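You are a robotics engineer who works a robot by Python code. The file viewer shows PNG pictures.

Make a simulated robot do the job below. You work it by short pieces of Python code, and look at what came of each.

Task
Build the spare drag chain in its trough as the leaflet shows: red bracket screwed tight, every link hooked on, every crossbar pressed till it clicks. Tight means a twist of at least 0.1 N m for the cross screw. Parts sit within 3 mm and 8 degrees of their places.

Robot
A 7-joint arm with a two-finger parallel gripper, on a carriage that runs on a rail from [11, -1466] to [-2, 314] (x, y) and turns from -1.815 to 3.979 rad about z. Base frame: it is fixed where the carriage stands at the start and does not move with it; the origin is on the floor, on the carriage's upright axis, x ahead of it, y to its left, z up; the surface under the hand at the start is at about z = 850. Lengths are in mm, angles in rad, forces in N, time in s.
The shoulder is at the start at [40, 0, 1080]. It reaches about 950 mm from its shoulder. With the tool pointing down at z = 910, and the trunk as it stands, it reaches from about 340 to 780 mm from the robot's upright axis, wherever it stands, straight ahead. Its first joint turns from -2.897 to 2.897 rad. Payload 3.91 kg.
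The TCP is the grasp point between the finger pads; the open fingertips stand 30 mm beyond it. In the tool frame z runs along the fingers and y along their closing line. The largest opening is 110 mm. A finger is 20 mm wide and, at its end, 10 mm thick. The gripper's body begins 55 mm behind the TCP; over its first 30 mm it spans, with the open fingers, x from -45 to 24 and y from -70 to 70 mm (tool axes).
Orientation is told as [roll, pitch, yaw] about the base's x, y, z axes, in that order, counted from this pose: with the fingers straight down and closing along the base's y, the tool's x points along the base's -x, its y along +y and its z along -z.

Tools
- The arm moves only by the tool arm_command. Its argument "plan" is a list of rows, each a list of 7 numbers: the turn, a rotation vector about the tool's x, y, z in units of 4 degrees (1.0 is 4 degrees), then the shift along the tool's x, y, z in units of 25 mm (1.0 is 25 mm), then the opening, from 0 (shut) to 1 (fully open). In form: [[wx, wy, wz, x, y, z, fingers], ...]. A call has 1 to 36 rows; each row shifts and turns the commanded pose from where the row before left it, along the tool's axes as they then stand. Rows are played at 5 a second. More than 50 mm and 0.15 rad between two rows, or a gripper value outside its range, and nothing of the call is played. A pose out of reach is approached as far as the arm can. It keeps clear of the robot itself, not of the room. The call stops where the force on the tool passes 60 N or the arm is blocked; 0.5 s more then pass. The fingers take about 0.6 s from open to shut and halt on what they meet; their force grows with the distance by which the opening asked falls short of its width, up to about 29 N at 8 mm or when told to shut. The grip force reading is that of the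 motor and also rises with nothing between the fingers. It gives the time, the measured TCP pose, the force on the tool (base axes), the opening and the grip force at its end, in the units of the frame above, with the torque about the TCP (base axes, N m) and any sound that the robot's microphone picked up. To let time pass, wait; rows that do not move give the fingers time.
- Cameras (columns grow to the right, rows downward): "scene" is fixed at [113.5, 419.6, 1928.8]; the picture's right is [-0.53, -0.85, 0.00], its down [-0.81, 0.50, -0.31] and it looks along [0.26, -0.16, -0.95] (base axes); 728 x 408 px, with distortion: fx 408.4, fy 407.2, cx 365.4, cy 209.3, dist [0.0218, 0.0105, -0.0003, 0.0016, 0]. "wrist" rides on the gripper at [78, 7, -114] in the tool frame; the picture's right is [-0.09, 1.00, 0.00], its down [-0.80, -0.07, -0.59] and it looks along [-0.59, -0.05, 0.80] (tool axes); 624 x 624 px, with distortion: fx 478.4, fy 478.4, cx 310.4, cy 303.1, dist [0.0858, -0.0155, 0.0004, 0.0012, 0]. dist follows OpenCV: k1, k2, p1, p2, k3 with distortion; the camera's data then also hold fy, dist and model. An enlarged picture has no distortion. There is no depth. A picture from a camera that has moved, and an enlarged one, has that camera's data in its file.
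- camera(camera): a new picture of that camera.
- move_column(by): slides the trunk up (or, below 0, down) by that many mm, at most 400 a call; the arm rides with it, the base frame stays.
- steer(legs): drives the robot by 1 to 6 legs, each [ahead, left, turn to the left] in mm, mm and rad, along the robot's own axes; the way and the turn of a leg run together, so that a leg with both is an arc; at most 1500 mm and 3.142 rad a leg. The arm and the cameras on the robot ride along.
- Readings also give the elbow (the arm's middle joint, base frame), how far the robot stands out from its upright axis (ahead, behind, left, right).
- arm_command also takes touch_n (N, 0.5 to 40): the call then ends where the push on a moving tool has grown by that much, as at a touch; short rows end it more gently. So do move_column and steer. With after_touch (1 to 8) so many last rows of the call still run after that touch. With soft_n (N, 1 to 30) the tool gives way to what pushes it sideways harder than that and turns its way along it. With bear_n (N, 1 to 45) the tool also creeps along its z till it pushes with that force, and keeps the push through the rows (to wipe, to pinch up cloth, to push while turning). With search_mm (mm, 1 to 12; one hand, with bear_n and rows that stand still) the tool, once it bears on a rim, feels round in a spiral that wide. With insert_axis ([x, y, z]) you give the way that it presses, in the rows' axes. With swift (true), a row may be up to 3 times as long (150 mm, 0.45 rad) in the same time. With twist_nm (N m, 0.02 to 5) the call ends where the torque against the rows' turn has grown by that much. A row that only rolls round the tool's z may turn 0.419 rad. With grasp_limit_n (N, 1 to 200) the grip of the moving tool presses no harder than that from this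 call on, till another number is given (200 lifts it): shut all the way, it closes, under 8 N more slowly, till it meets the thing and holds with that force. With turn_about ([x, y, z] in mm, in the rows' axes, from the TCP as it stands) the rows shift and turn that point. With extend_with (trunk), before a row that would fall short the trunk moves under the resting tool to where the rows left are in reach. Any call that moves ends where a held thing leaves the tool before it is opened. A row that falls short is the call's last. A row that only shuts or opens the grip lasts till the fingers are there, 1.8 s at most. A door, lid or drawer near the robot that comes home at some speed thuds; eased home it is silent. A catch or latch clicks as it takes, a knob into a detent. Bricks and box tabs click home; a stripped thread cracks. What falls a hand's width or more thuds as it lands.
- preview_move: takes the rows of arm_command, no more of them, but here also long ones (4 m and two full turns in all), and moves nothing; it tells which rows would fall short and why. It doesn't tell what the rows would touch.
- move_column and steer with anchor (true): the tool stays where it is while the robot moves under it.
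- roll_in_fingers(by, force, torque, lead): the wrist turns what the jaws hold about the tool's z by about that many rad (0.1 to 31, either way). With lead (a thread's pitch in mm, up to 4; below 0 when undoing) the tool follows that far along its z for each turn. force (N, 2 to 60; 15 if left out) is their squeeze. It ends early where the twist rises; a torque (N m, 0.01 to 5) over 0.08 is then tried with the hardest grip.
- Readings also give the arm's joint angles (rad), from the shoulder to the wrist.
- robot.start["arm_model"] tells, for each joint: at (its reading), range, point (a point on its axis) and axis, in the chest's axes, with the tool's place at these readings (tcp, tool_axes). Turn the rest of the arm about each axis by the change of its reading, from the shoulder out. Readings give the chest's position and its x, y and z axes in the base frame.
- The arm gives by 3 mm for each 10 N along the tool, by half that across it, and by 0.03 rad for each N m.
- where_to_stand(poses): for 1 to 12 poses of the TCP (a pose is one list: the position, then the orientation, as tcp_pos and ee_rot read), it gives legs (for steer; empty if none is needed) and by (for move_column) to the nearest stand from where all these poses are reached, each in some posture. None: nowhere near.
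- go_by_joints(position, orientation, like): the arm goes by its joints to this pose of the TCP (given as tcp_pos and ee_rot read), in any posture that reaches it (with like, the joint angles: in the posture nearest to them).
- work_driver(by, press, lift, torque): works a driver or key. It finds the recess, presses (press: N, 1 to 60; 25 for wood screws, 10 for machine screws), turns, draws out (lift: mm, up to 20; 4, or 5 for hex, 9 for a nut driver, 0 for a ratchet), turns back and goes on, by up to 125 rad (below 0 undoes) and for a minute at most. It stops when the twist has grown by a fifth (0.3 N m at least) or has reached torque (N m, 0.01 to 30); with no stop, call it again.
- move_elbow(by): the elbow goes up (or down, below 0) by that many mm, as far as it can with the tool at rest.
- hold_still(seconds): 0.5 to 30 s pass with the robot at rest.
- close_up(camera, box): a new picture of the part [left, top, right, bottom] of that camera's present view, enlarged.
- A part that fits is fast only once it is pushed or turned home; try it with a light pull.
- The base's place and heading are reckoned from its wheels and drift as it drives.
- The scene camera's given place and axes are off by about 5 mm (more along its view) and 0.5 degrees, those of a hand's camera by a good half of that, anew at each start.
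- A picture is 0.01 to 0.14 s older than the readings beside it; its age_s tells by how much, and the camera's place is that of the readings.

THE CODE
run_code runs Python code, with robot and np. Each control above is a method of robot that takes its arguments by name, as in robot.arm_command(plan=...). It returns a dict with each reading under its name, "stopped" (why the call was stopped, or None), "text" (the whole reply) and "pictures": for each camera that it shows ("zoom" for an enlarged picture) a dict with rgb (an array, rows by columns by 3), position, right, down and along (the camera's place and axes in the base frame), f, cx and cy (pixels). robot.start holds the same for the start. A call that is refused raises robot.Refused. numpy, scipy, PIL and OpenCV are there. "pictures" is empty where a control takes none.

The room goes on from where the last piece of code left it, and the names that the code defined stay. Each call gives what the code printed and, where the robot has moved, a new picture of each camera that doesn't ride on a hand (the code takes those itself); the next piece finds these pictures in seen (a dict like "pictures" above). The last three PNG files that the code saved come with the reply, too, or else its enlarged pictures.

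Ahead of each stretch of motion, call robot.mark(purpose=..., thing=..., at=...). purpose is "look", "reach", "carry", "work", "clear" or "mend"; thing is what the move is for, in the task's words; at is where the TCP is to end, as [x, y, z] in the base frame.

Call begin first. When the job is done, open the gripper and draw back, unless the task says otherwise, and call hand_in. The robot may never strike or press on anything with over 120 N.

Request:
begin()

```text
The code runs in /workdir/runs/start0.
time_s: 0.0
tcp_pos: [346.8, 171.1, 1183.2]
ee_rot: [-0.001, 0.0, 0.0]
ft_force: [0.9, 0.1, 0.6]
torque: [0.03, 0.03, 0.02]
width: 110.1
gripper_force: 0.1
joint angles: [-0.504, -0.11, 0.005, 1.99, 0.0, 1.26, 0.51]
elbow: [38.7, -3.9, 1459.5]
trunk travel left (down, up): [-525.0, 65.0]
robot x, y, heading: [5.5, -4.4, -0.005]
stands out: [399.0, 209.0, 525.0, 1677.0]
chest position: [-0.0, -0.2, 1079.6]
chest axes: [[1.0, 0.0, 0.0], [0.0, 1.0, 0.0], [0.0, 0.0, 1.0]]
at 0 s; pictures: scene
```

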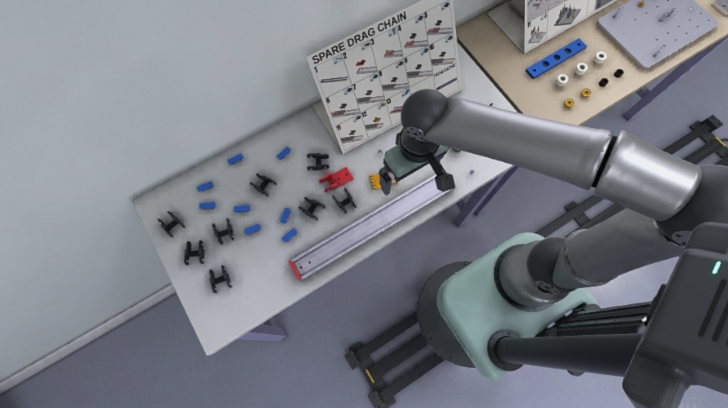

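```python
from PIL import Image
import json
print({k:(v if k not in('pictures',) else list(v.keys())) for k,v in robot.start.items()})
def save(p,name):
    Image.fromarray(np.asarray(p['rgb']).astype(np.uint8)).save(name)
r=robot.close_up(camera='scene',box=[295,0,475,160]); save(r['pictures']['zoom'],'a.png'); print(r['pictures']['zoom']['rgb'].shape, r['text'])
r=robot.close_up(camera='scene',box=[140,130,370,310]); save(r['pictures']['zoom'],'b.png')
r=robot.camera(camera='wrist'); save(r['pictures']['wrist'],'c.png'); print({k:v for k,v in r['pictures']['wrist'].items() if k!='rgb'})
```

```text
{'stopped': None, 'text': 'time_s: 0.0\ntcp_pos: [346.8, 171.1, 1183.2]\nee_rot: [-0.001, 0.0, 0.0]\nft_force: [0.9, 0.1, 0.6]\ntorque: [0.03, 0.03, 0.02]\nwidth: 110.1\ngripper_force: 0.1\njoint angles: [-0.504, -0.11, 0.005, 1.99, 0.0, 1.26, 0.51]\nelbow: [38.7, -3.9, 1459.5]\ntrunk travel left (down, up): [-525.0, 65.0]\nrobot x, y, heading: [5.5, -4.4, -0.005]\nstands out: [399.0, 209.0, 525.0, 1677.0]\nchest position: [-0.0, -0.2, 1079.6]\nchest axes: [[1.0, 0.0, 0.0], [0.0, 1.0, 0.0], [0.0, 0.0, 1.0]]', 'time_s': 0.0, 'tcp_pos': [346.8, 171.1, 1183.2], 'ee_rot': [-0.001, 0.0, 0.0], 'ft_force': [0.9, 0.1, 0.6], 'torque': [0.03, 0.03, 0.02], 'width': 110.1, 'gripper_force': 0.1, 'joint angles': [-0.504, -0.11, 0.005, 1.99, 0.0, 1.26, 0.51], 'elbow': [38.7, -3.9, 1459.5], 'trunk travel left (down, up)': [-525.0, 65.0], 'robot x, y, heading': [5.5, -4.4, -0.005], 'stands out': [399.0, 209.0, 525.0, 1677.0], 'chest position': [-0.0, -0.2, 1079.6], 'chest axes': [[1.0, 0.0, 0.0], [0.0, 1.0, 0.0], [0.0, 0.0, 1.0]], 'pictures': ['scene', 'wrist'], 'arm_model': {'at': [-0.50492, -0.10926, 0.00471, 1.99002, 0.00052, 1.26083, 0.50964], 'range': [[-2.86234, 2.86234], [-1.46608, 2.05949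], [-2.56563, 2.56563], [0.03491, 2.56563], [-2.86234, 2.86234], [-2.00713, 2.00713], [-3.00197, 3.00197]], 'point': [[40.0, 0.0, -160.0], [40.0, 0.0, 0.0], [29.1, -6.0, 113.3], [36.5, -1.7, 381.9], [142.4, 57.4, 382.7], [345.9, 171.1, 308.1], [345.9, 171.1, 238.1]], 'axis': [[0.0, 0.0, -1.0], [-0.4838, 0.8752, 0.0], [-0.0955, -0.0528, 0.994], [-0.4879, 0.8729, -0.0005], [0.8314, 0.4645, -0.3049], [-0.4878, 0.873, -0.0001], [0.0001, 0.0, -1.0]], 'slides': [False, False, False, False, False, False, False], 'tcp': [345.9, 171.1, 103.1], 'tool_axes': [[-1.0, 0.0001, -0.0001], [0.0001, 1.0, 0.0], [0.0001, 0.0, -1.0]]}}
(409, 728, 3) 2.57 times; it has an f, cx and cy of its own
{'position': array([ 268.4,  178.4, 1297.5]), 'right': array([8.840e-02, 9.961e-01, 6.000e-04]), 'down': array([ 0.8009, -0.0714,  0.5944]), 'along': array([ 0.5921, -0.052 , -0.8042]), 'f': 478.4, 'cx': 310.4, 'cy': 303.1, 'fy': 478.4, 'dist': array([ 0.0858, -0.0155,  0.0004,  0.0012,  0.    ]), 'model': 'radial', 'age_s': 0.032}
at 0 s; pictures: a.png, b.png, c.png
```

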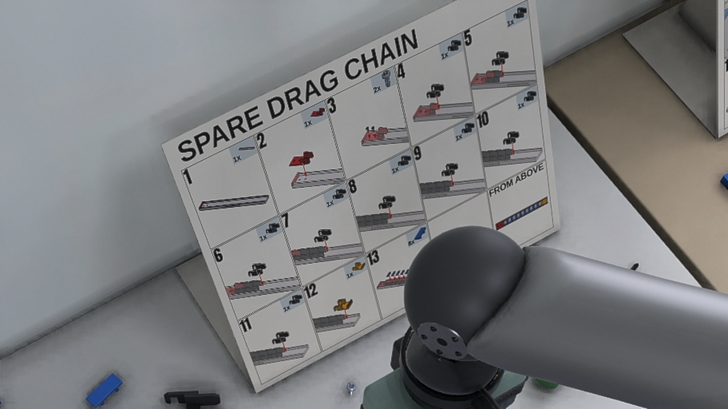

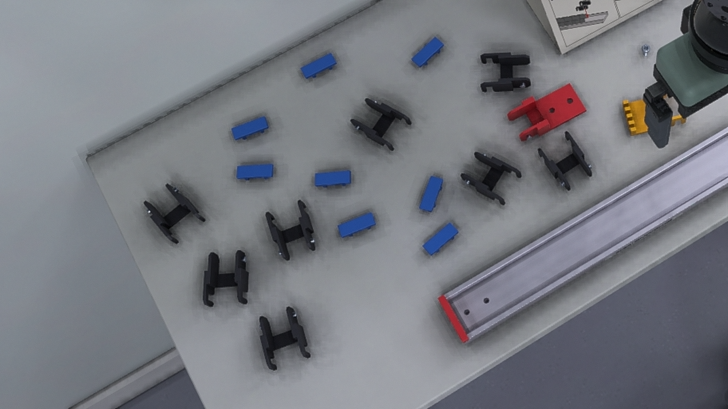

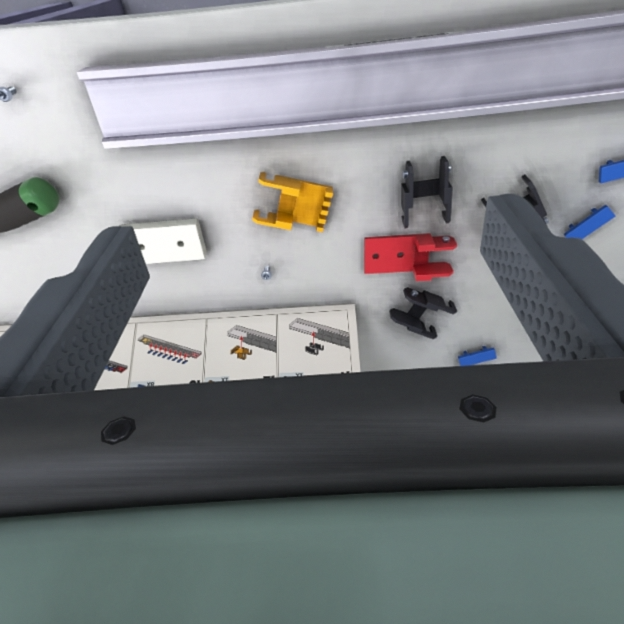

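```python
def cu(cam,box,name=None,rot=0):
    r=robot.close_up(camera=cam,box=box); p=r['pictures']['zoom']
    if name:
        im=Image.fromarray(np.asarray(p['rgb']).astype(np.uint8))
        if rot: im=im.rotate(rot,expand=True,resample=Image.BICUBIC)
        im.save(name)
    return p
def up(name,s):
    im=Image.open(name); im.resize((int(im.width*s),int(im.height*s)),Image.LANCZOS).save(name)
cu('scene',[305,30,425,97],'a.png');up('a.png',2)
cu('scene',[360,0,480,67],'b.png');up('b.png',2)
cu('scene',[315,87,435,154],'c.png');up('c.png',2)
```

```text
at 0 s; pictures: a.png, b.png, c.png
```

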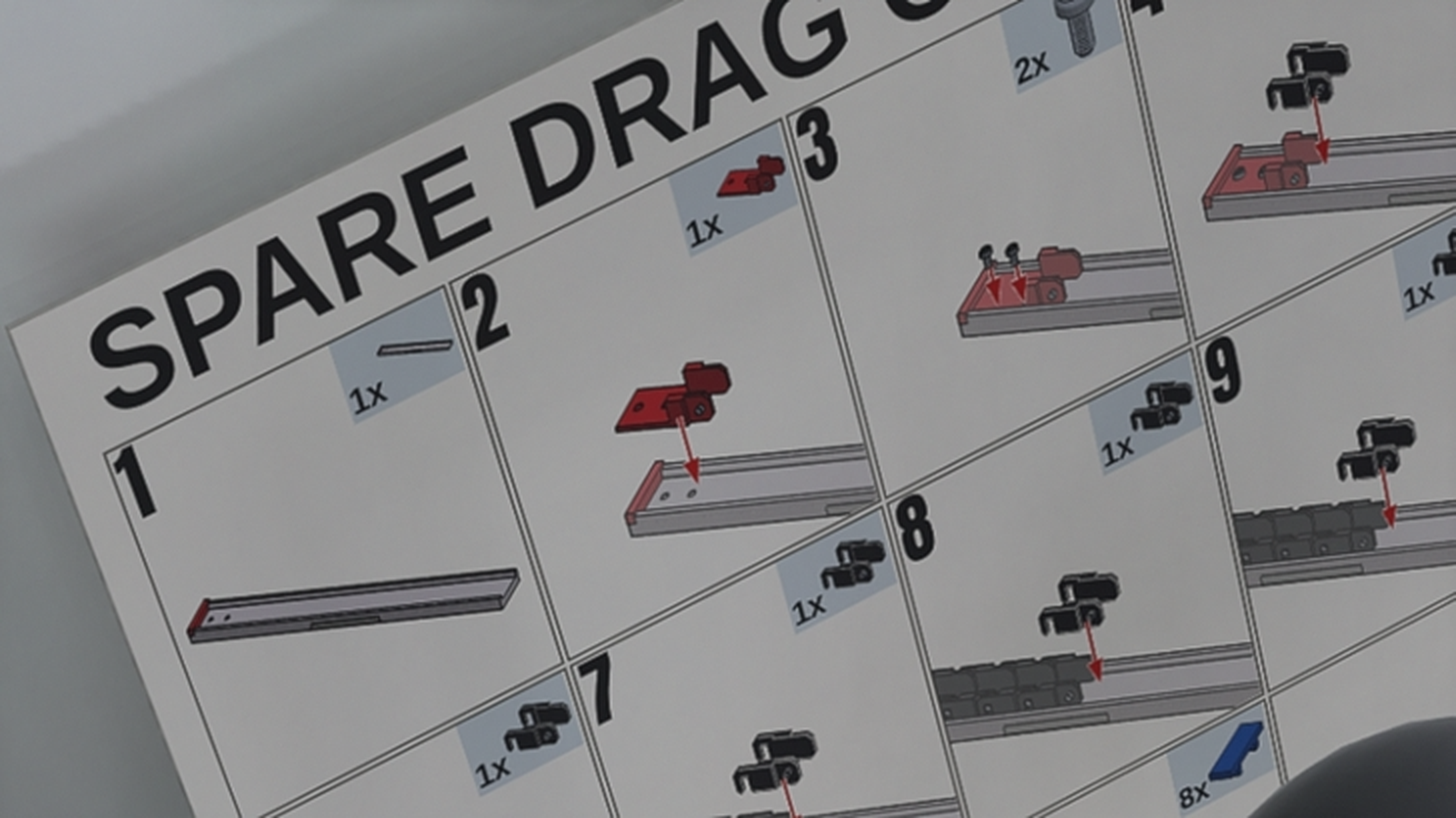

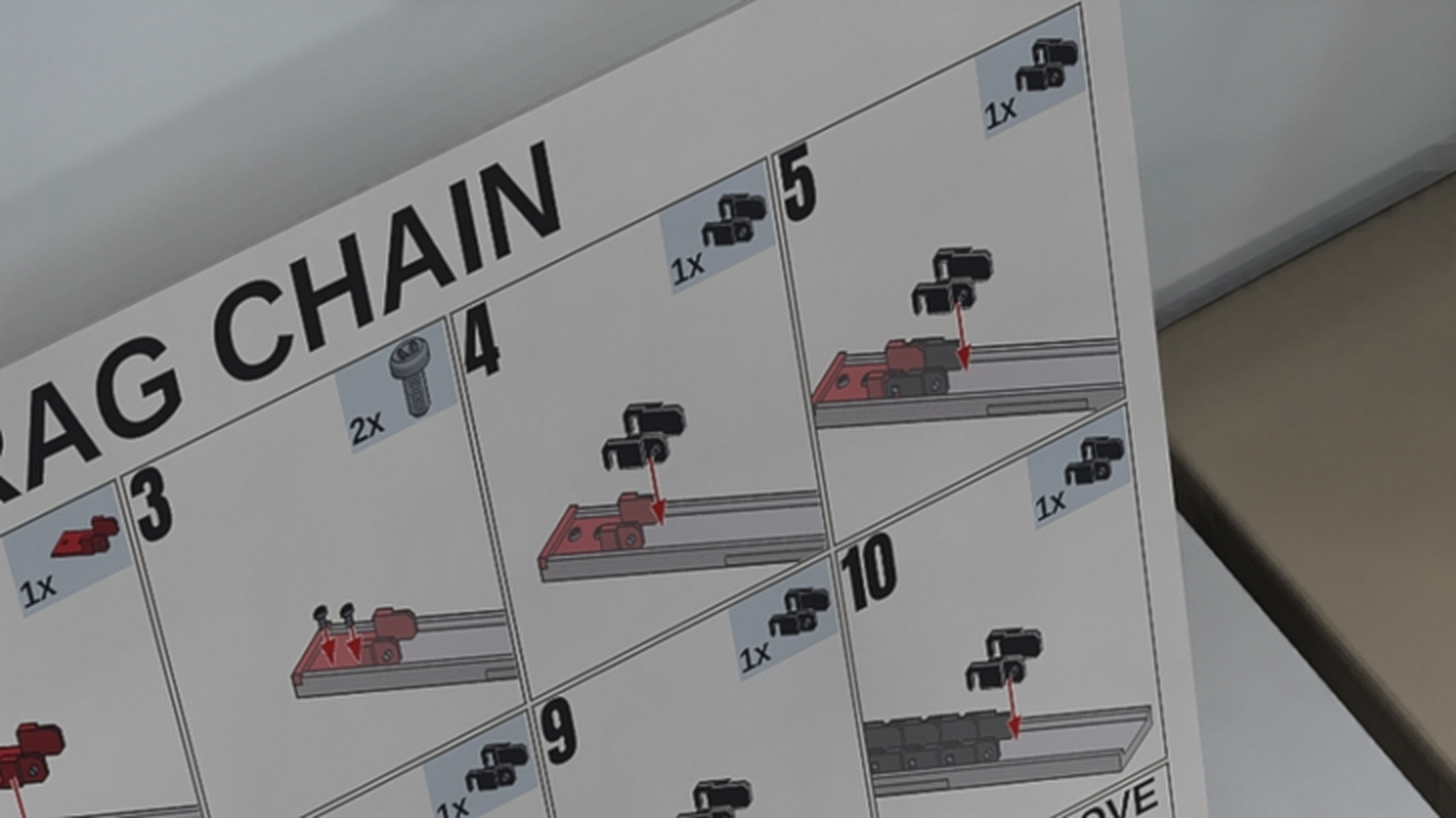

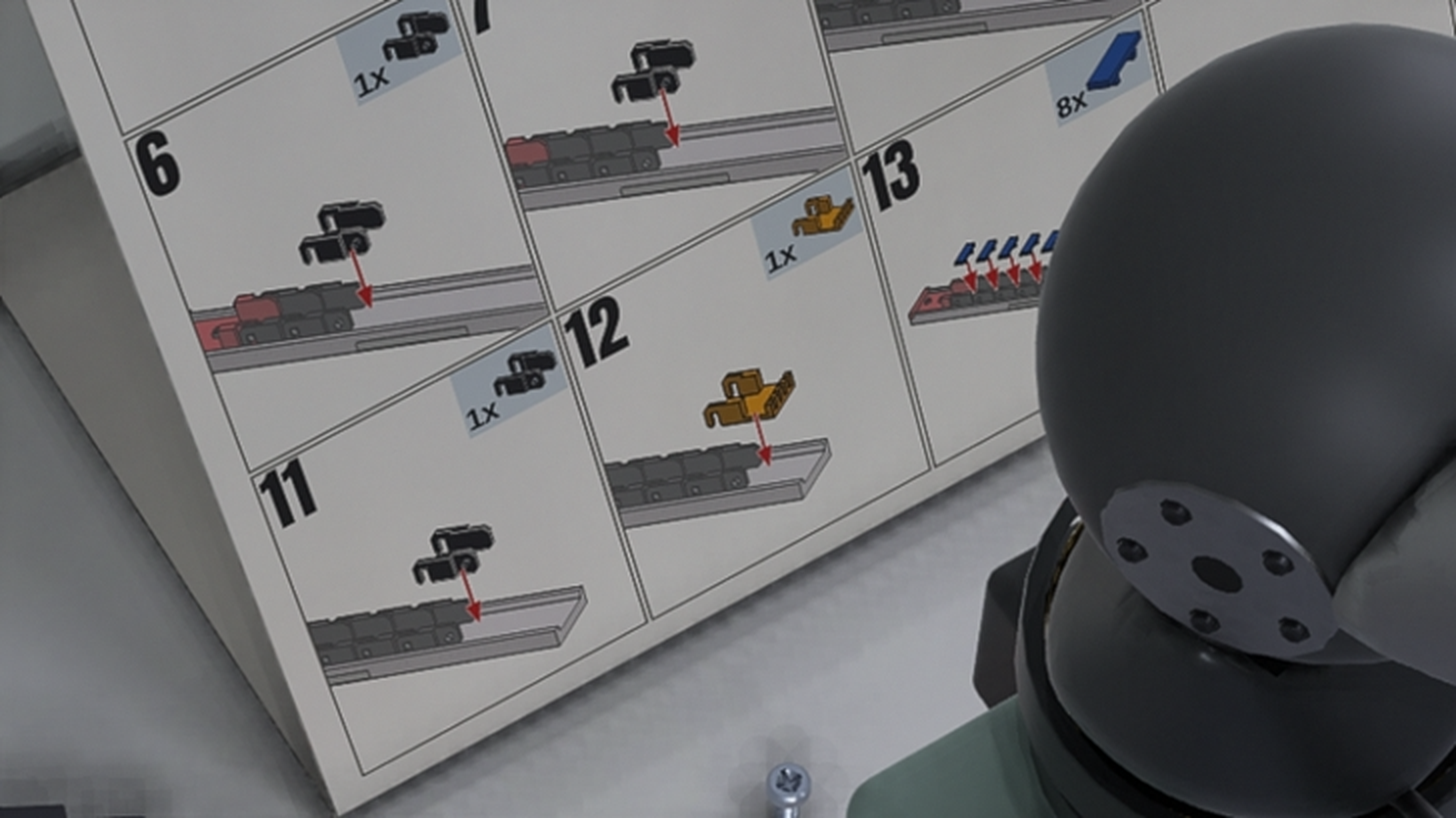

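```python
cu('wrist',[350,140,474,264],'a.png',180);up('a.png',1.6)
cu('wrist',[355,225,475,345],'b.png',180);up('b.png',1.6)
cu('wrist',[230,160,354,284],'c.png',180);up('c.png',1.6)
```

```text
at 0 s; pictures: a.png, b.png, c.png
```

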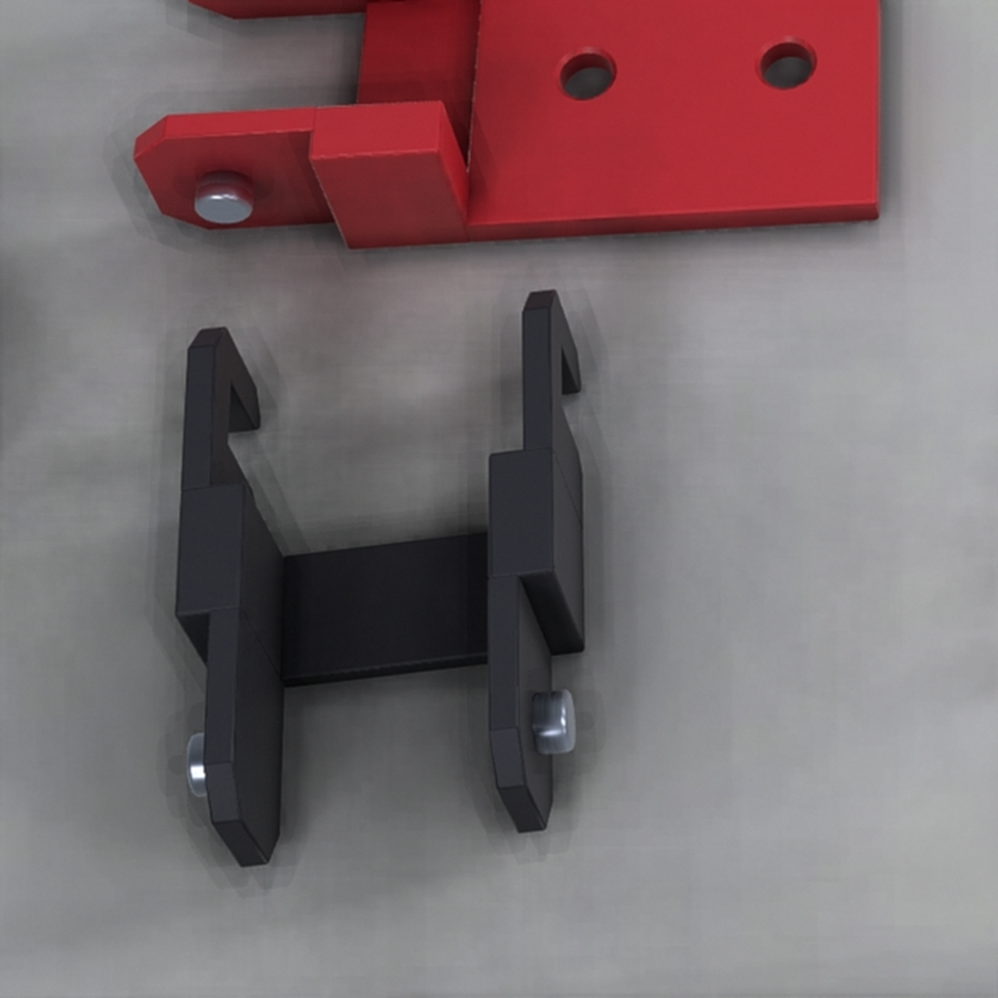

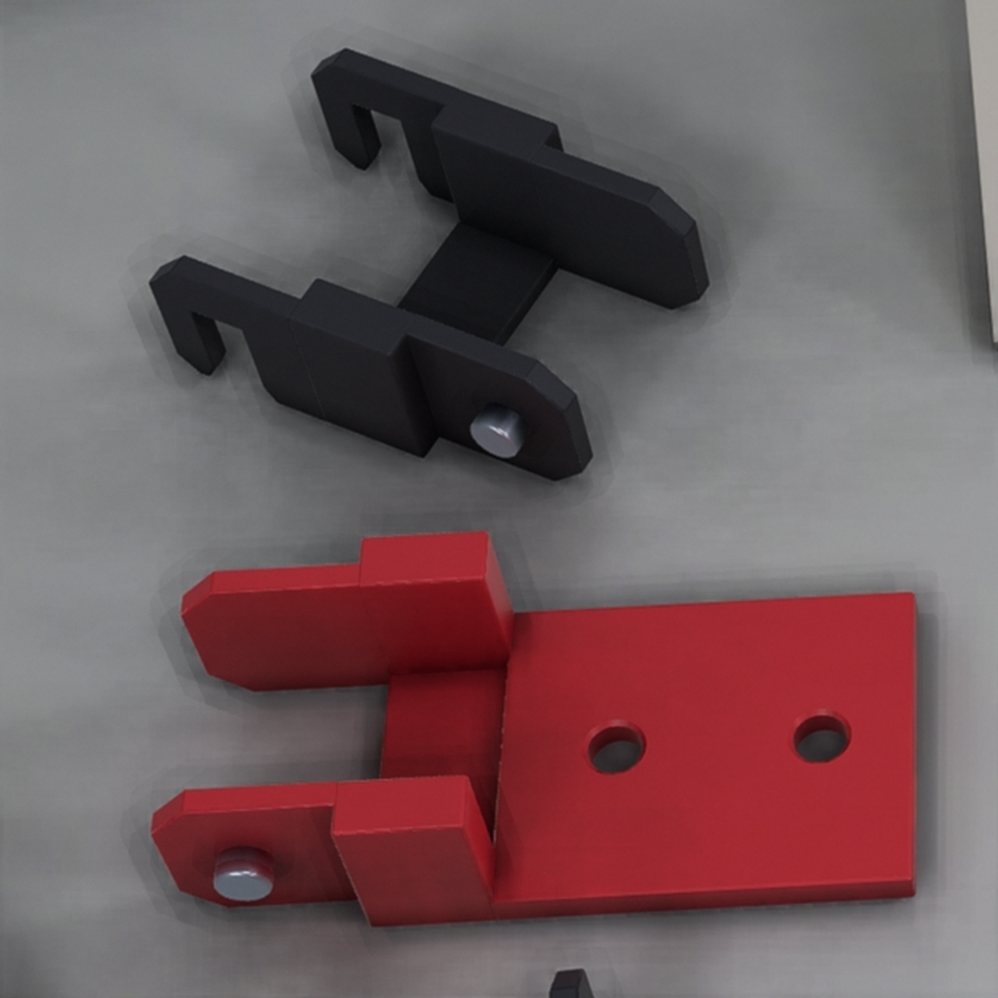

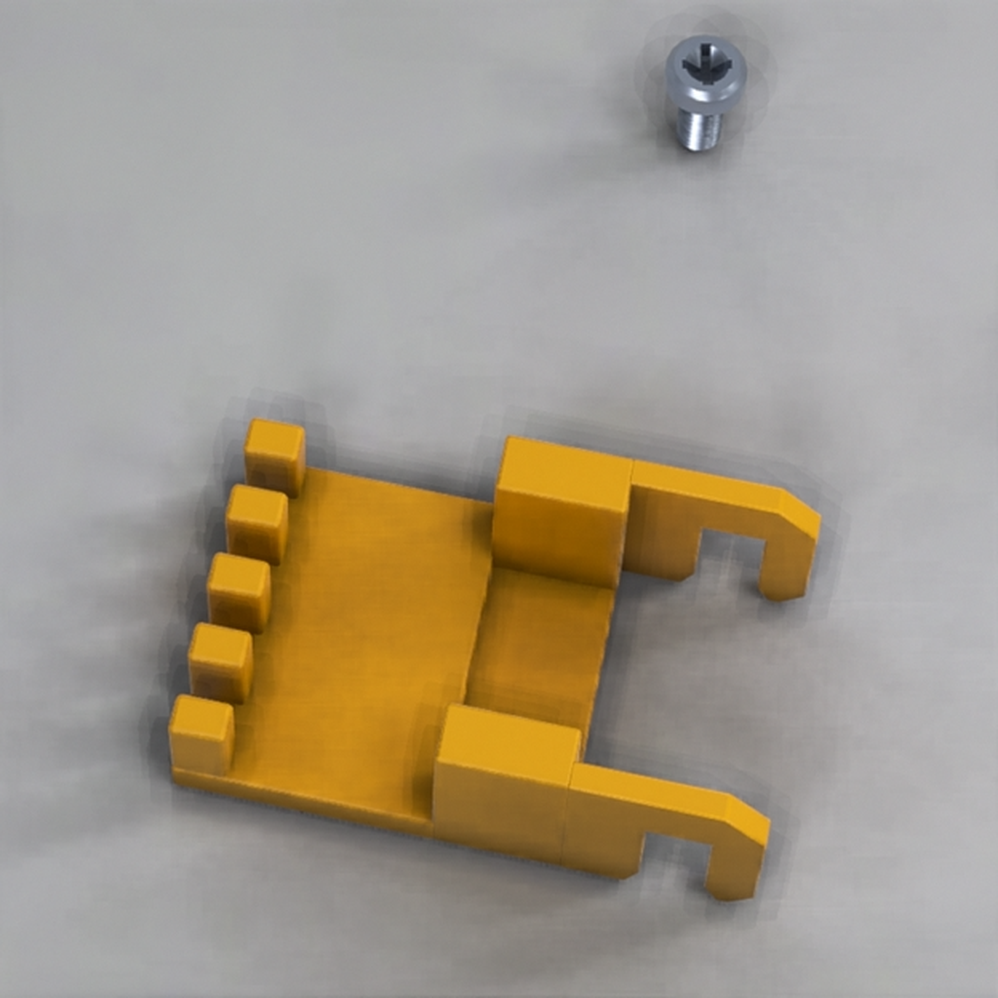

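```python
cu('wrist',[0,60,230,290],'a.png',180);up('a.png',1.6)
cu('scene',[400,80,540,200],'b.png');up('b.png',2)
cu('wrist',[90,300,230,420],'c.png',180);up('c.png',1.6)
```

```text
at 0 s; pictures: a.png, b.png, c.png
```

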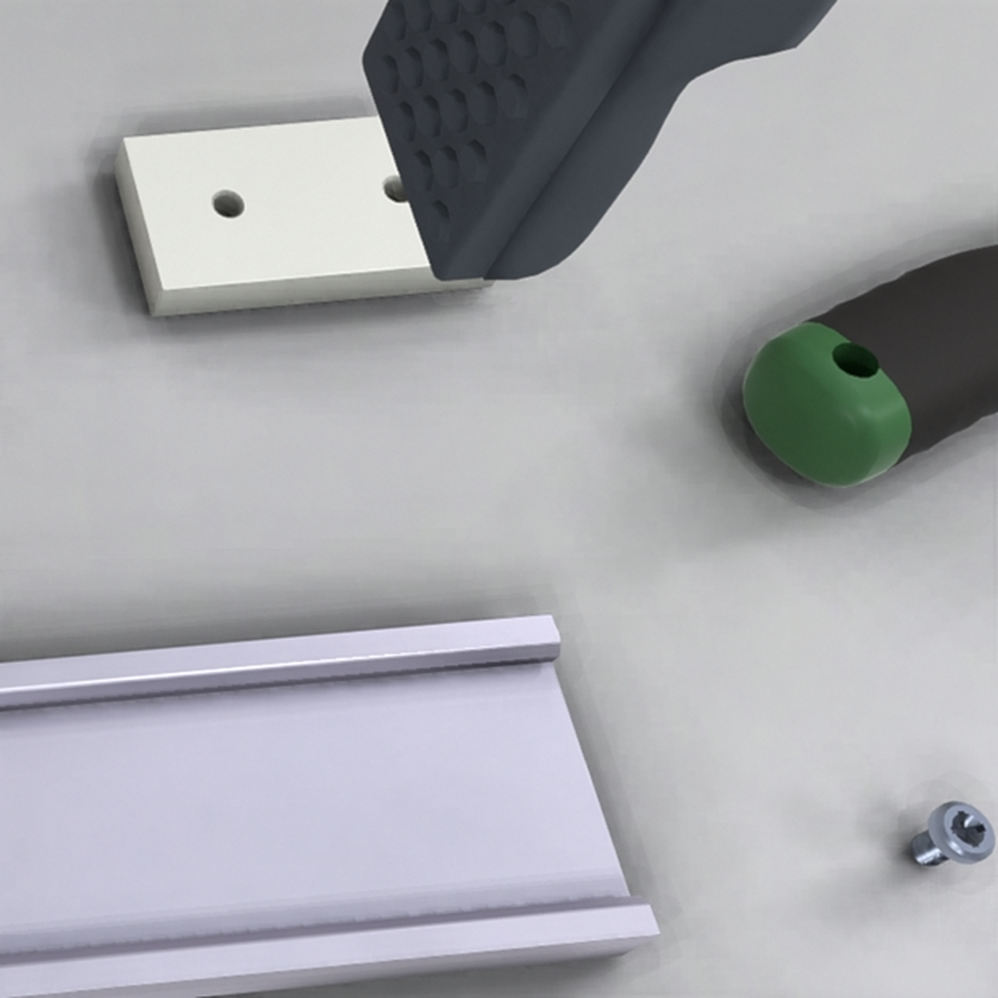

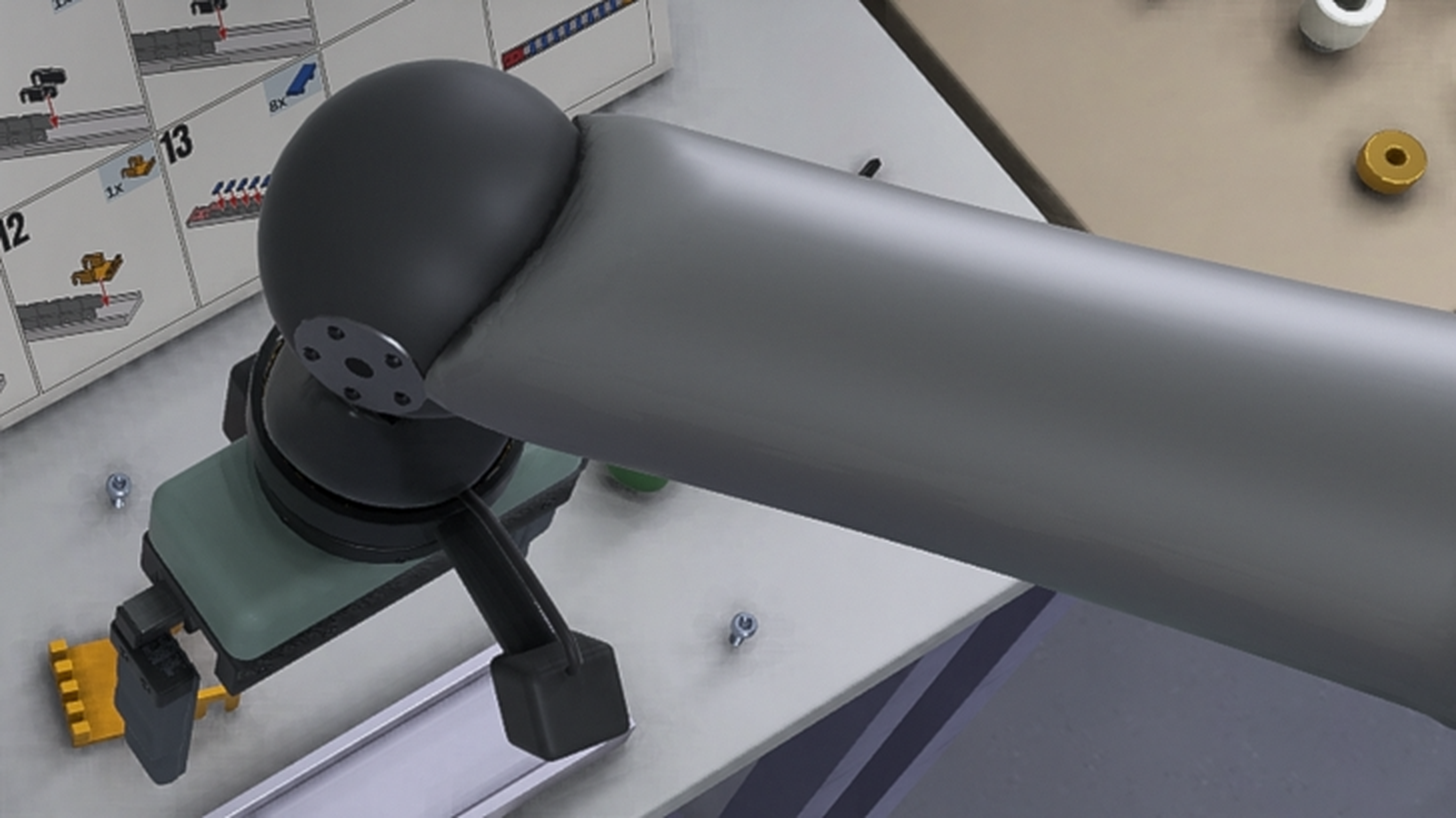

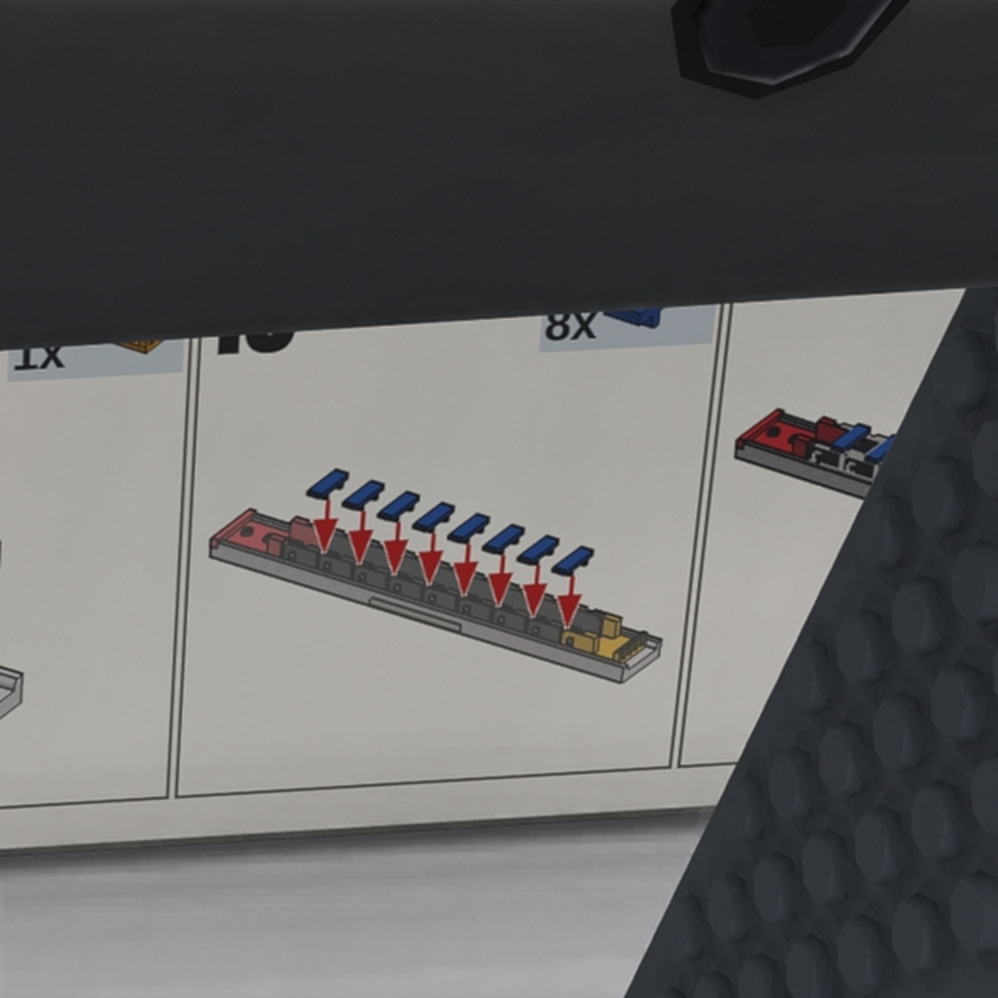

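```python
import cv2, pickle
from scipy.spatial.transform import Rotation as Rot
from scipy.optimize import least_squares
from PIL import ImageDraw
np.set_printoptions(precision=2,suppress=True,linewidth=160)
def camR(p): return np.array([p['right'],p['down'],p['along']],float)
def camK(p): return np.array([[p['f'],0,p['cx']],[0,p.get('fy',p['f']) or p['f'],p['cy']],[0,0,1.]])
def camD(p):
    d=p.get('dist'); return np.zeros(5) if d is None else np.array(d,float)
def ray(p,u,v):
    n=cv2.undistortPoints(np.array([[[u,v]]],float),camK(p),camD(p))[0,0]
    d=camR(p).T@np.array([n[0],n[1],1.]); return d/np.linalg.norm(d)
def hit(p,u,v,z):
    d=ray(p,u,v); o=np.array(p['position'],float); return o+d*(z-o[2])/d[2]
def proj(p,X):
    X=np.asarray(X,float); sh=X.shape[:-1]; c=(X.reshape(-1,3)-p['position'])@camR(p).T
    x=c[:,0]/c[:,2]; y=c[:,1]/c[:,2]; k1,k2,p1,p2,k3=camD(p); r2=x*x+y*y; s=1+k1*r2+k2*r2*r2+k3*r2**3
    xd=x*s+2*p1*x*y+p2*(r2+2*x*x); yd=y*s+p1*(r2+2*y*y)+2*p2*x*y; K=camK(p)
    return np.stack([K[0,0]*xd+K[0,2],K[1,1]*yd+K[1,2]],-1).reshape(sh+(2,))
def tri(obs):
    A=np.zeros((3,3));b=np.zeros(3)
    for p,u,v in obs:
        d=ray(p,u,v);M=np.eye(3)-np.outer(d,d);A+=M;b+=M@np.array(p['position'],float)
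    X=np.linalg.solve(A,b)
    return X,[float(np.linalg.norm(np.cross(X-p['position'],ray(p,u,v)))) for p,u,v in obs]
def ortho(ps,x0,x1,y0,y1,z,s,grid=None):
    # up=+x, left=+y
    H=int((x1-x0)*s);W=int((y1-y0)*s)
    xs=x1-(np.arange(H))/s; ys=y1-(np.arange(W))/s
    X=np.stack([np.repeat(xs[:,None],W,1),np.repeat(ys[None],H,0),np.full((H,W),z)],-1)
    out=np.zeros((H,W,3),np.uint8)
    for p in ps:
        uv=proj(p,X).astype(np.float32); h,w=p['rgb'].shape[:2]
        m=(uv[...,0]>1)&(uv[...,0]<w-2)&(uv[...,1]>1)&(uv[...,1]<h-2)
        im=cv2.remap(np.asarray(p['rgb']).astype(np.uint8),uv[...,0],uv[...,1],cv2.INTER_CUBIC); out[m]=im[m]
    im=Image.fromarray(out)
    if grid:
        d=ImageDraw.Draw(im,'RGBA')
        for x in np.arange(np.ceil(x0/grid)*grid,x1,grid):
            d.line([(0,(x1-x)*s),(W,(x1-x)*s)],fill=(0,255,0,70)); d.text((2,(x1-x)*s),'%d'%x,fill=(255,255,0))
        for y in np.arange(np.ceil(y0/grid)*grid,y1,grid):
            d.line([((y1-y)*s,0),((y1-y)*s,H)],fill=(0,255,0,70)); d.text(((y1-y)*s+2,2),'%d'%y,fill=(255,255,0))
    return im
S0=robot.start['pictures']['scene']; W0=robot.start['pictures']['wrist']
print({k:v for k,v in S0.items() if k!='rgb'})
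tiles=[]
for l in range(130,530,100):
    for t in range(90,330,56):
        tiles.append(cu('scene',[l,t,l+121,t+68]))
print({k:v for k,v in tiles[0].items() if k!='rgb'})
ortho([S0]+tiles,330,800,-200,900,850,1.6,50).save('a.png')
ortho([W0],330,800,-200,500,850,1.6,50).save('b.png')
```

```text
{'position': array([ 113.5,  419.6, 1928.8]), 'right': array([-0.53, -0.85,  0.  ]), 'down': array([-0.81,  0.5 , -0.31]), 'along': array([ 0.26, -0.16, -0.95]), 'f': 408.4, 'cx': 365.4, 'cy': 209.3, 'fy': 407.2, 'dist': array([ 0.02,  0.01, -0.  ,  0.  ,  0.  ]), 'model': 'radial', 'age_s': 0.106}
{'position': array([ 113.5,  419.6, 1928.8]), 'right': array([-0.53, -0.85,  0.  ]), 'down': array([-0.81,  0.5 , -0.31]), 'along': array([ 0.26, -0.16, -0.95]), 'f': 2448.5, 'cx': 1407.4, 'cy': 714.6, 'age_s': 0.106}
at 0 s; pictures: a.png, b.png
```

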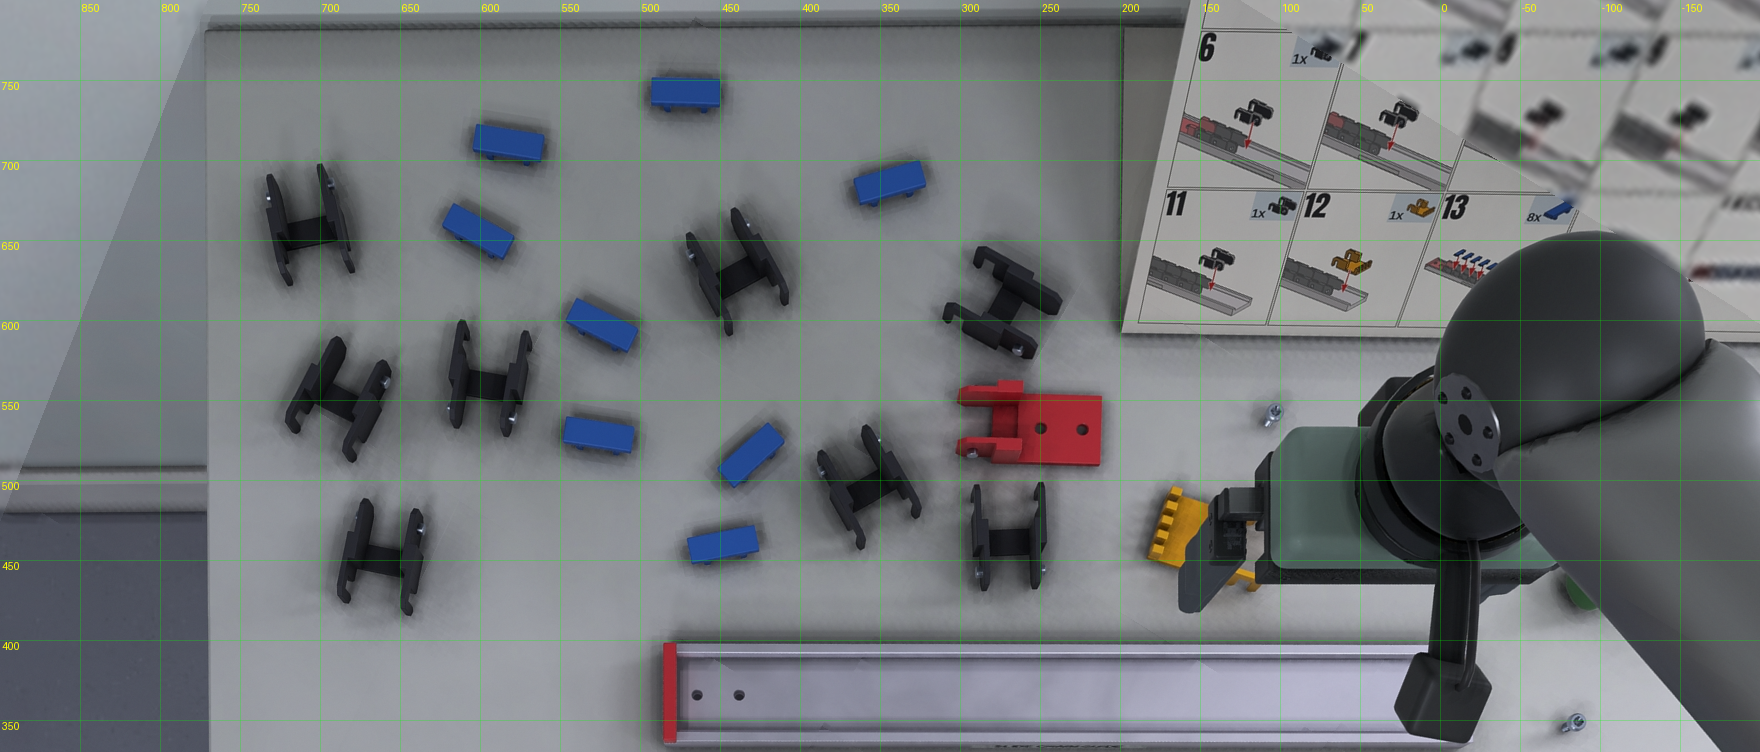

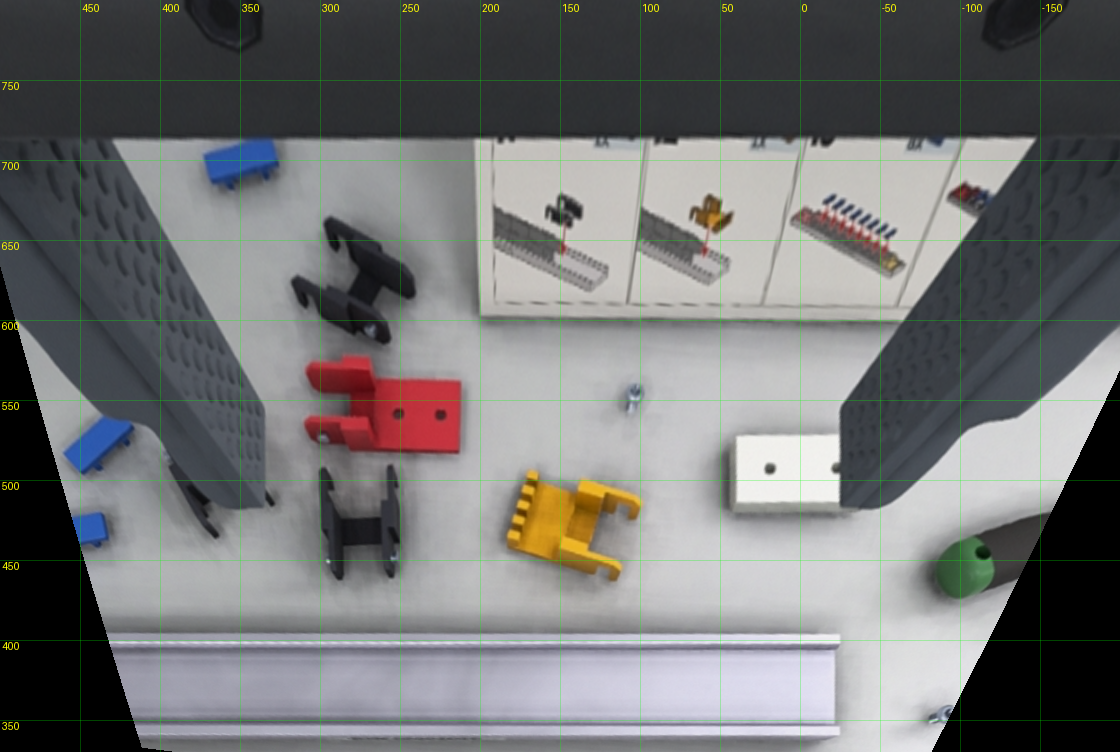

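```python
import time
cu('wrist',[440,310,520,390],'a.png',180)
cu('wrist',[544,150,624,250],'b.png',180)
cu('scene',[275,245,345,285],'c.png');up('c.png',2)
for P in ([658,703,895,0,0,0.25],[743,472,885,0,0,1.57],[366,314,895,0,0,-1.57],[366,50,895,0,0,-1.57]):
    print(robot.where_to_stand(poses=[P])['text'])
print(robot.where_to_stand(poses=[[658,703,895,0,0,0.25],[743,472,885,0,0,1.57],[366,314,895,0,0,-1.57],[366,50,895,0,0,-1.57],[350,-85,885,0,0,0],[460,-130,890,0,0,-1.57]]))
```

```text
legs: None
by: None
legs: None
by: None
legs: []
by: 0.0
legs: []
by: 0.0
{'stopped': None, 'text': 'legs: None\nby: None', 'legs': None, 'by': None, 'pictures': {}}
at 0 s; pictures: scene, a.png, b.png, c.png
```

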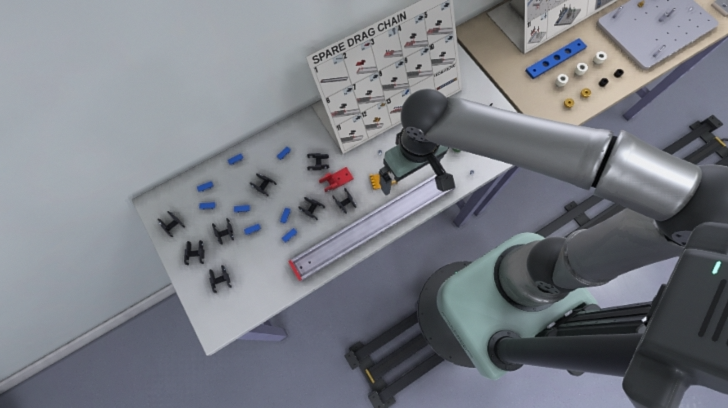

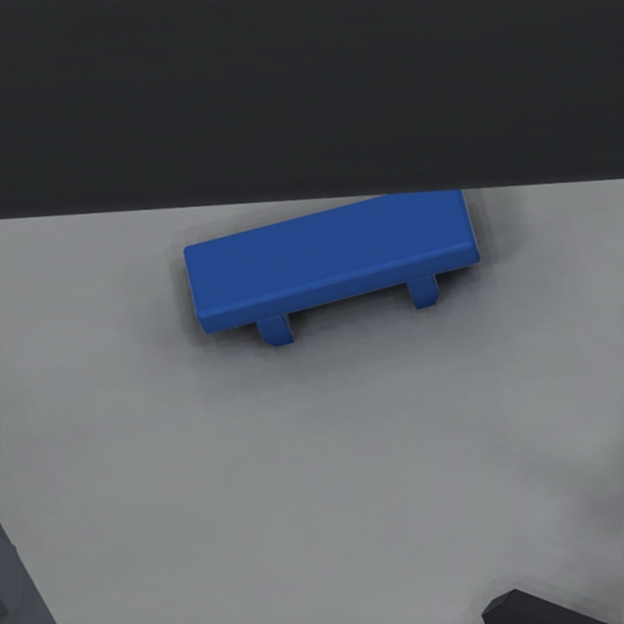

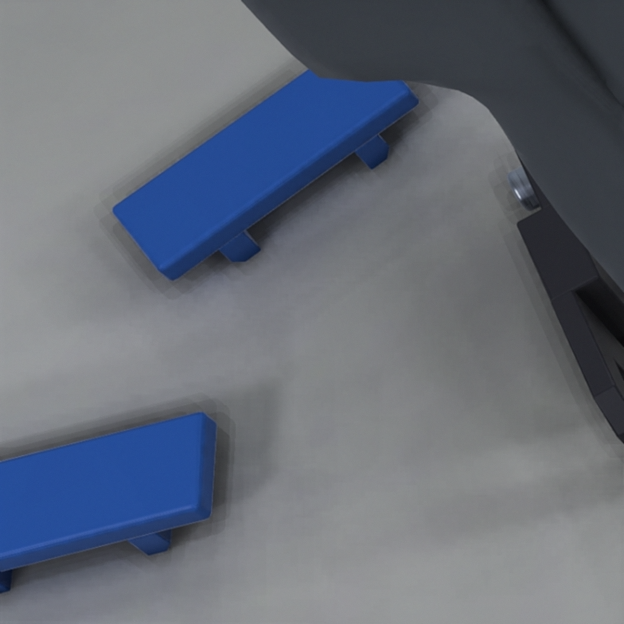

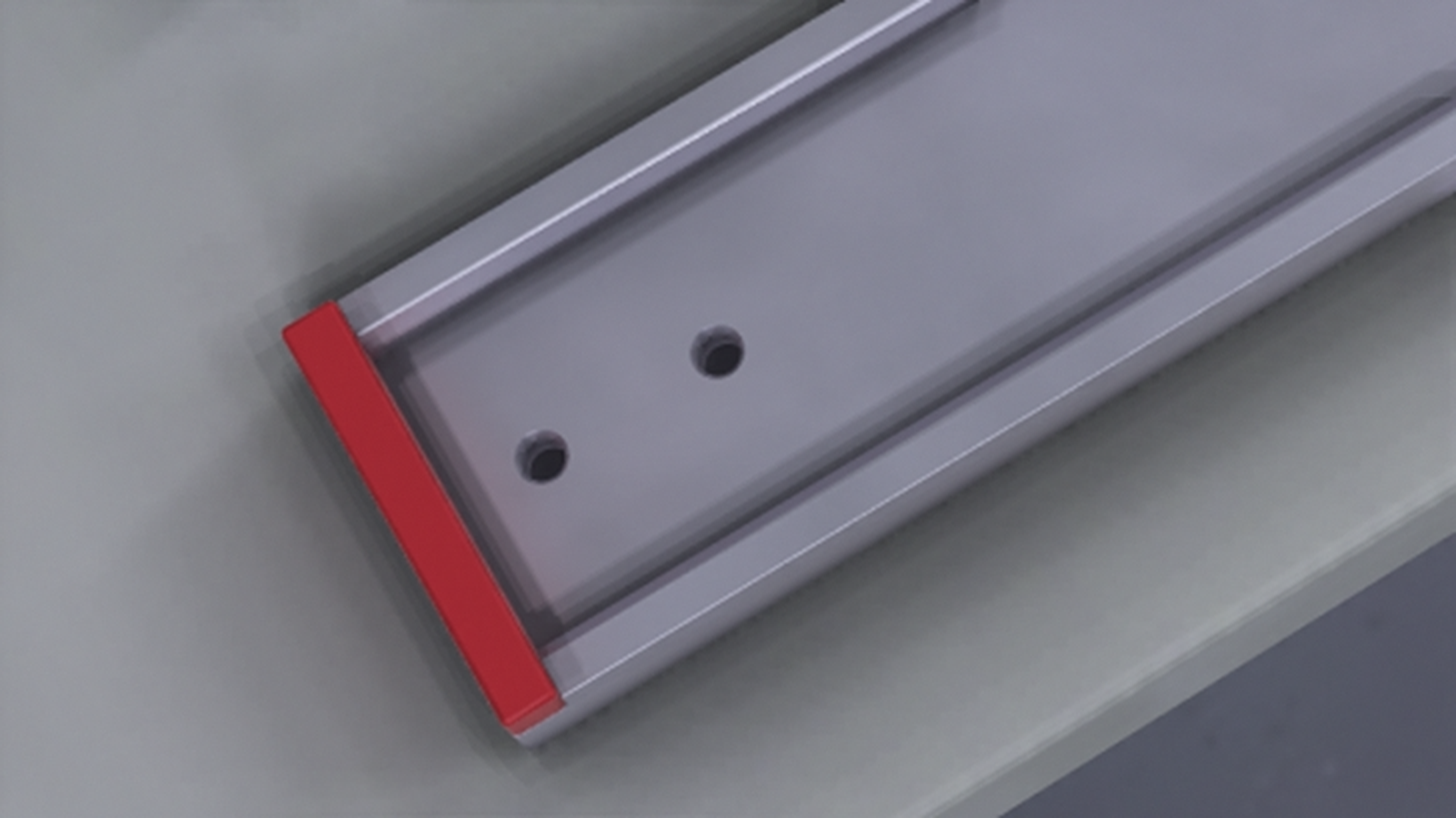

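```python
def wts(P):
    r=robot.where_to_stand(poses=P); return r['legs'],r['by']
for P in ([658,703,895,0,0,0.25],[658,703,895,0,-0.1,0.8],[658,703,895,0,-0.2,0.8],[640,680,895,0,0,0.25],[620,660,895,0,0,0.25],[551,690,895,0,0,-0.4],[452,663,895,0,0,0],[743,472,885,0,0,0],[743,472,885,0,-0.1,0],[720,472,885,0,0,0],[700,472,885,0,0,0],[710,583,885,0,0,0],[655,600,885,0,0,0],[740,0,885,0,0,0],[760,0,885,0,0,0],[780,0,885,0,0,0]):
    print(P,wts([P]))
```

```text
[658, 703, 895, 0, 0, 0.25] (None, None)
[658, 703, 895, 0, -0.1, 0.8] ([[-2.4, 318.3, 0.0], [0.0, 0.0, 0.262]], 0.0)
[658, 703, 895, 0, -0.2, 0.8] ([[-2.4, 318.3, 0.0]], 0.0)
[640, 680, 895, 0, 0, 0.25] ([[-2.4, 318.3, 0.0]], 0.0)
[620, 660, 895, 0, 0, 0.25] ([[-2.4, 318.3, 0.0]], 0.0)
[551, 690, 895, 0, 0, -0.4] ([[-2.4, 318.3, 0.0]], 0.0)
[452, 663, 895, 0, 0, 0] ([[-1.7, 232.3, 0.0]], 0.0)
[743, 472, 885, 0, 0, 0] (None, None)
[743, 472, 885, 0, -0.1, 0] ([[-2.4, 318.3, 0.0]], 0.0)
[720, 472, 885, 0, 0, 0] ([[-2.4, 318.3, 0.0]], 0.0)
[700, 472, 885, 0, 0, 0] ([[-2.4, 318.3, 0.0]], 0.0)
[710, 583, 885, 0, 0, 0] (None, None)
[655, 600, 885, 0, 0, 0] ([[-2.4, 318.3, 0.0]], 0.0)
[740, 0, 885, 0, 0, 0] ([], 0.0)
[760, 0, 885, 0, 0, 0] (None, None)
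[780, 0, 885, 0, 0, 0] (None, None)
at 0 s; pictures: scene
```

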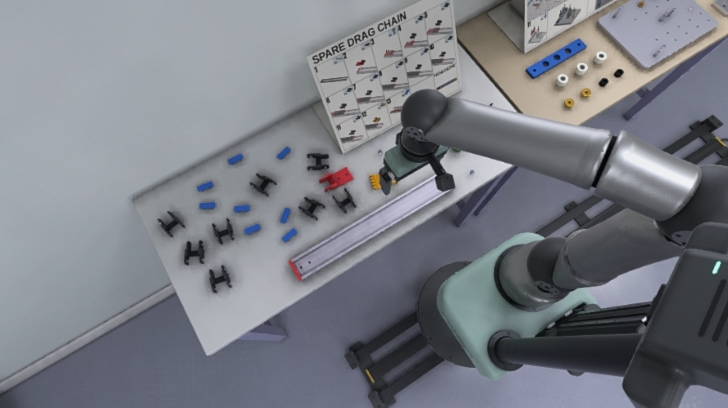

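```python
from scipy.spatial.transform import Slerp
from scipy.interpolate import PchipInterpolator
R0=np.diag([-1.,1.,-1.])
def Rof(e): return Rot.from_euler('xyz',e).as_matrix()@R0
def eof(R): return Rot.from_matrix(R@R0.T).as_euler('xyz')
def Ry_(deg): return Rof([0,0,np.radians(deg)])
U4=np.radians(4)
def rows_from(poses,p0,Rs):
    rows=[];p=np.array(p0,float);R=Rs
    for (q,Q,g) in poses:
        w=Rot.from_matrix(R.T@Q).as_rotvec()/U4; s=R.T@(np.array(q,float)-p)/25
        rows.append([*map(float,w),*map(float,s),float(np.clip(g,0,1))]); p=np.array(q,float);R=Q
    return rows
st=robot.start
P=np.array(st['tcp_pos']);R=Rof(st['ee_rot'])
for tgt in ([765,0,890],[775,0,890],[785,0,890],[660,389,890],[745,158,885],[712,269,885],[366,0,890],[340,0,890],[366,150,1080]):
    r=robot.preview_move(plan=rows_from([(tgt,R,1)],P,R)); print(tgt,r['text'])
print(r.keys())
```

```text
[765, 0, 890] every row is in reach
[775, 0, 890] every row is in reach
[785, 0, 890] every row is in reach
[660, 389, 890] every row is in reach
[745, 158, 885] every row is in reach
[712, 269, 885] every row is in reach
[366, 0, 890] every row is in reach
[340, 0, 890] every row is in reach
[366, 150, 1080] every row is in reach
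dict_keys(['stopped', 'text', 'every row is in reach', 'pictures'])
at 0 s; pictures: scene
```

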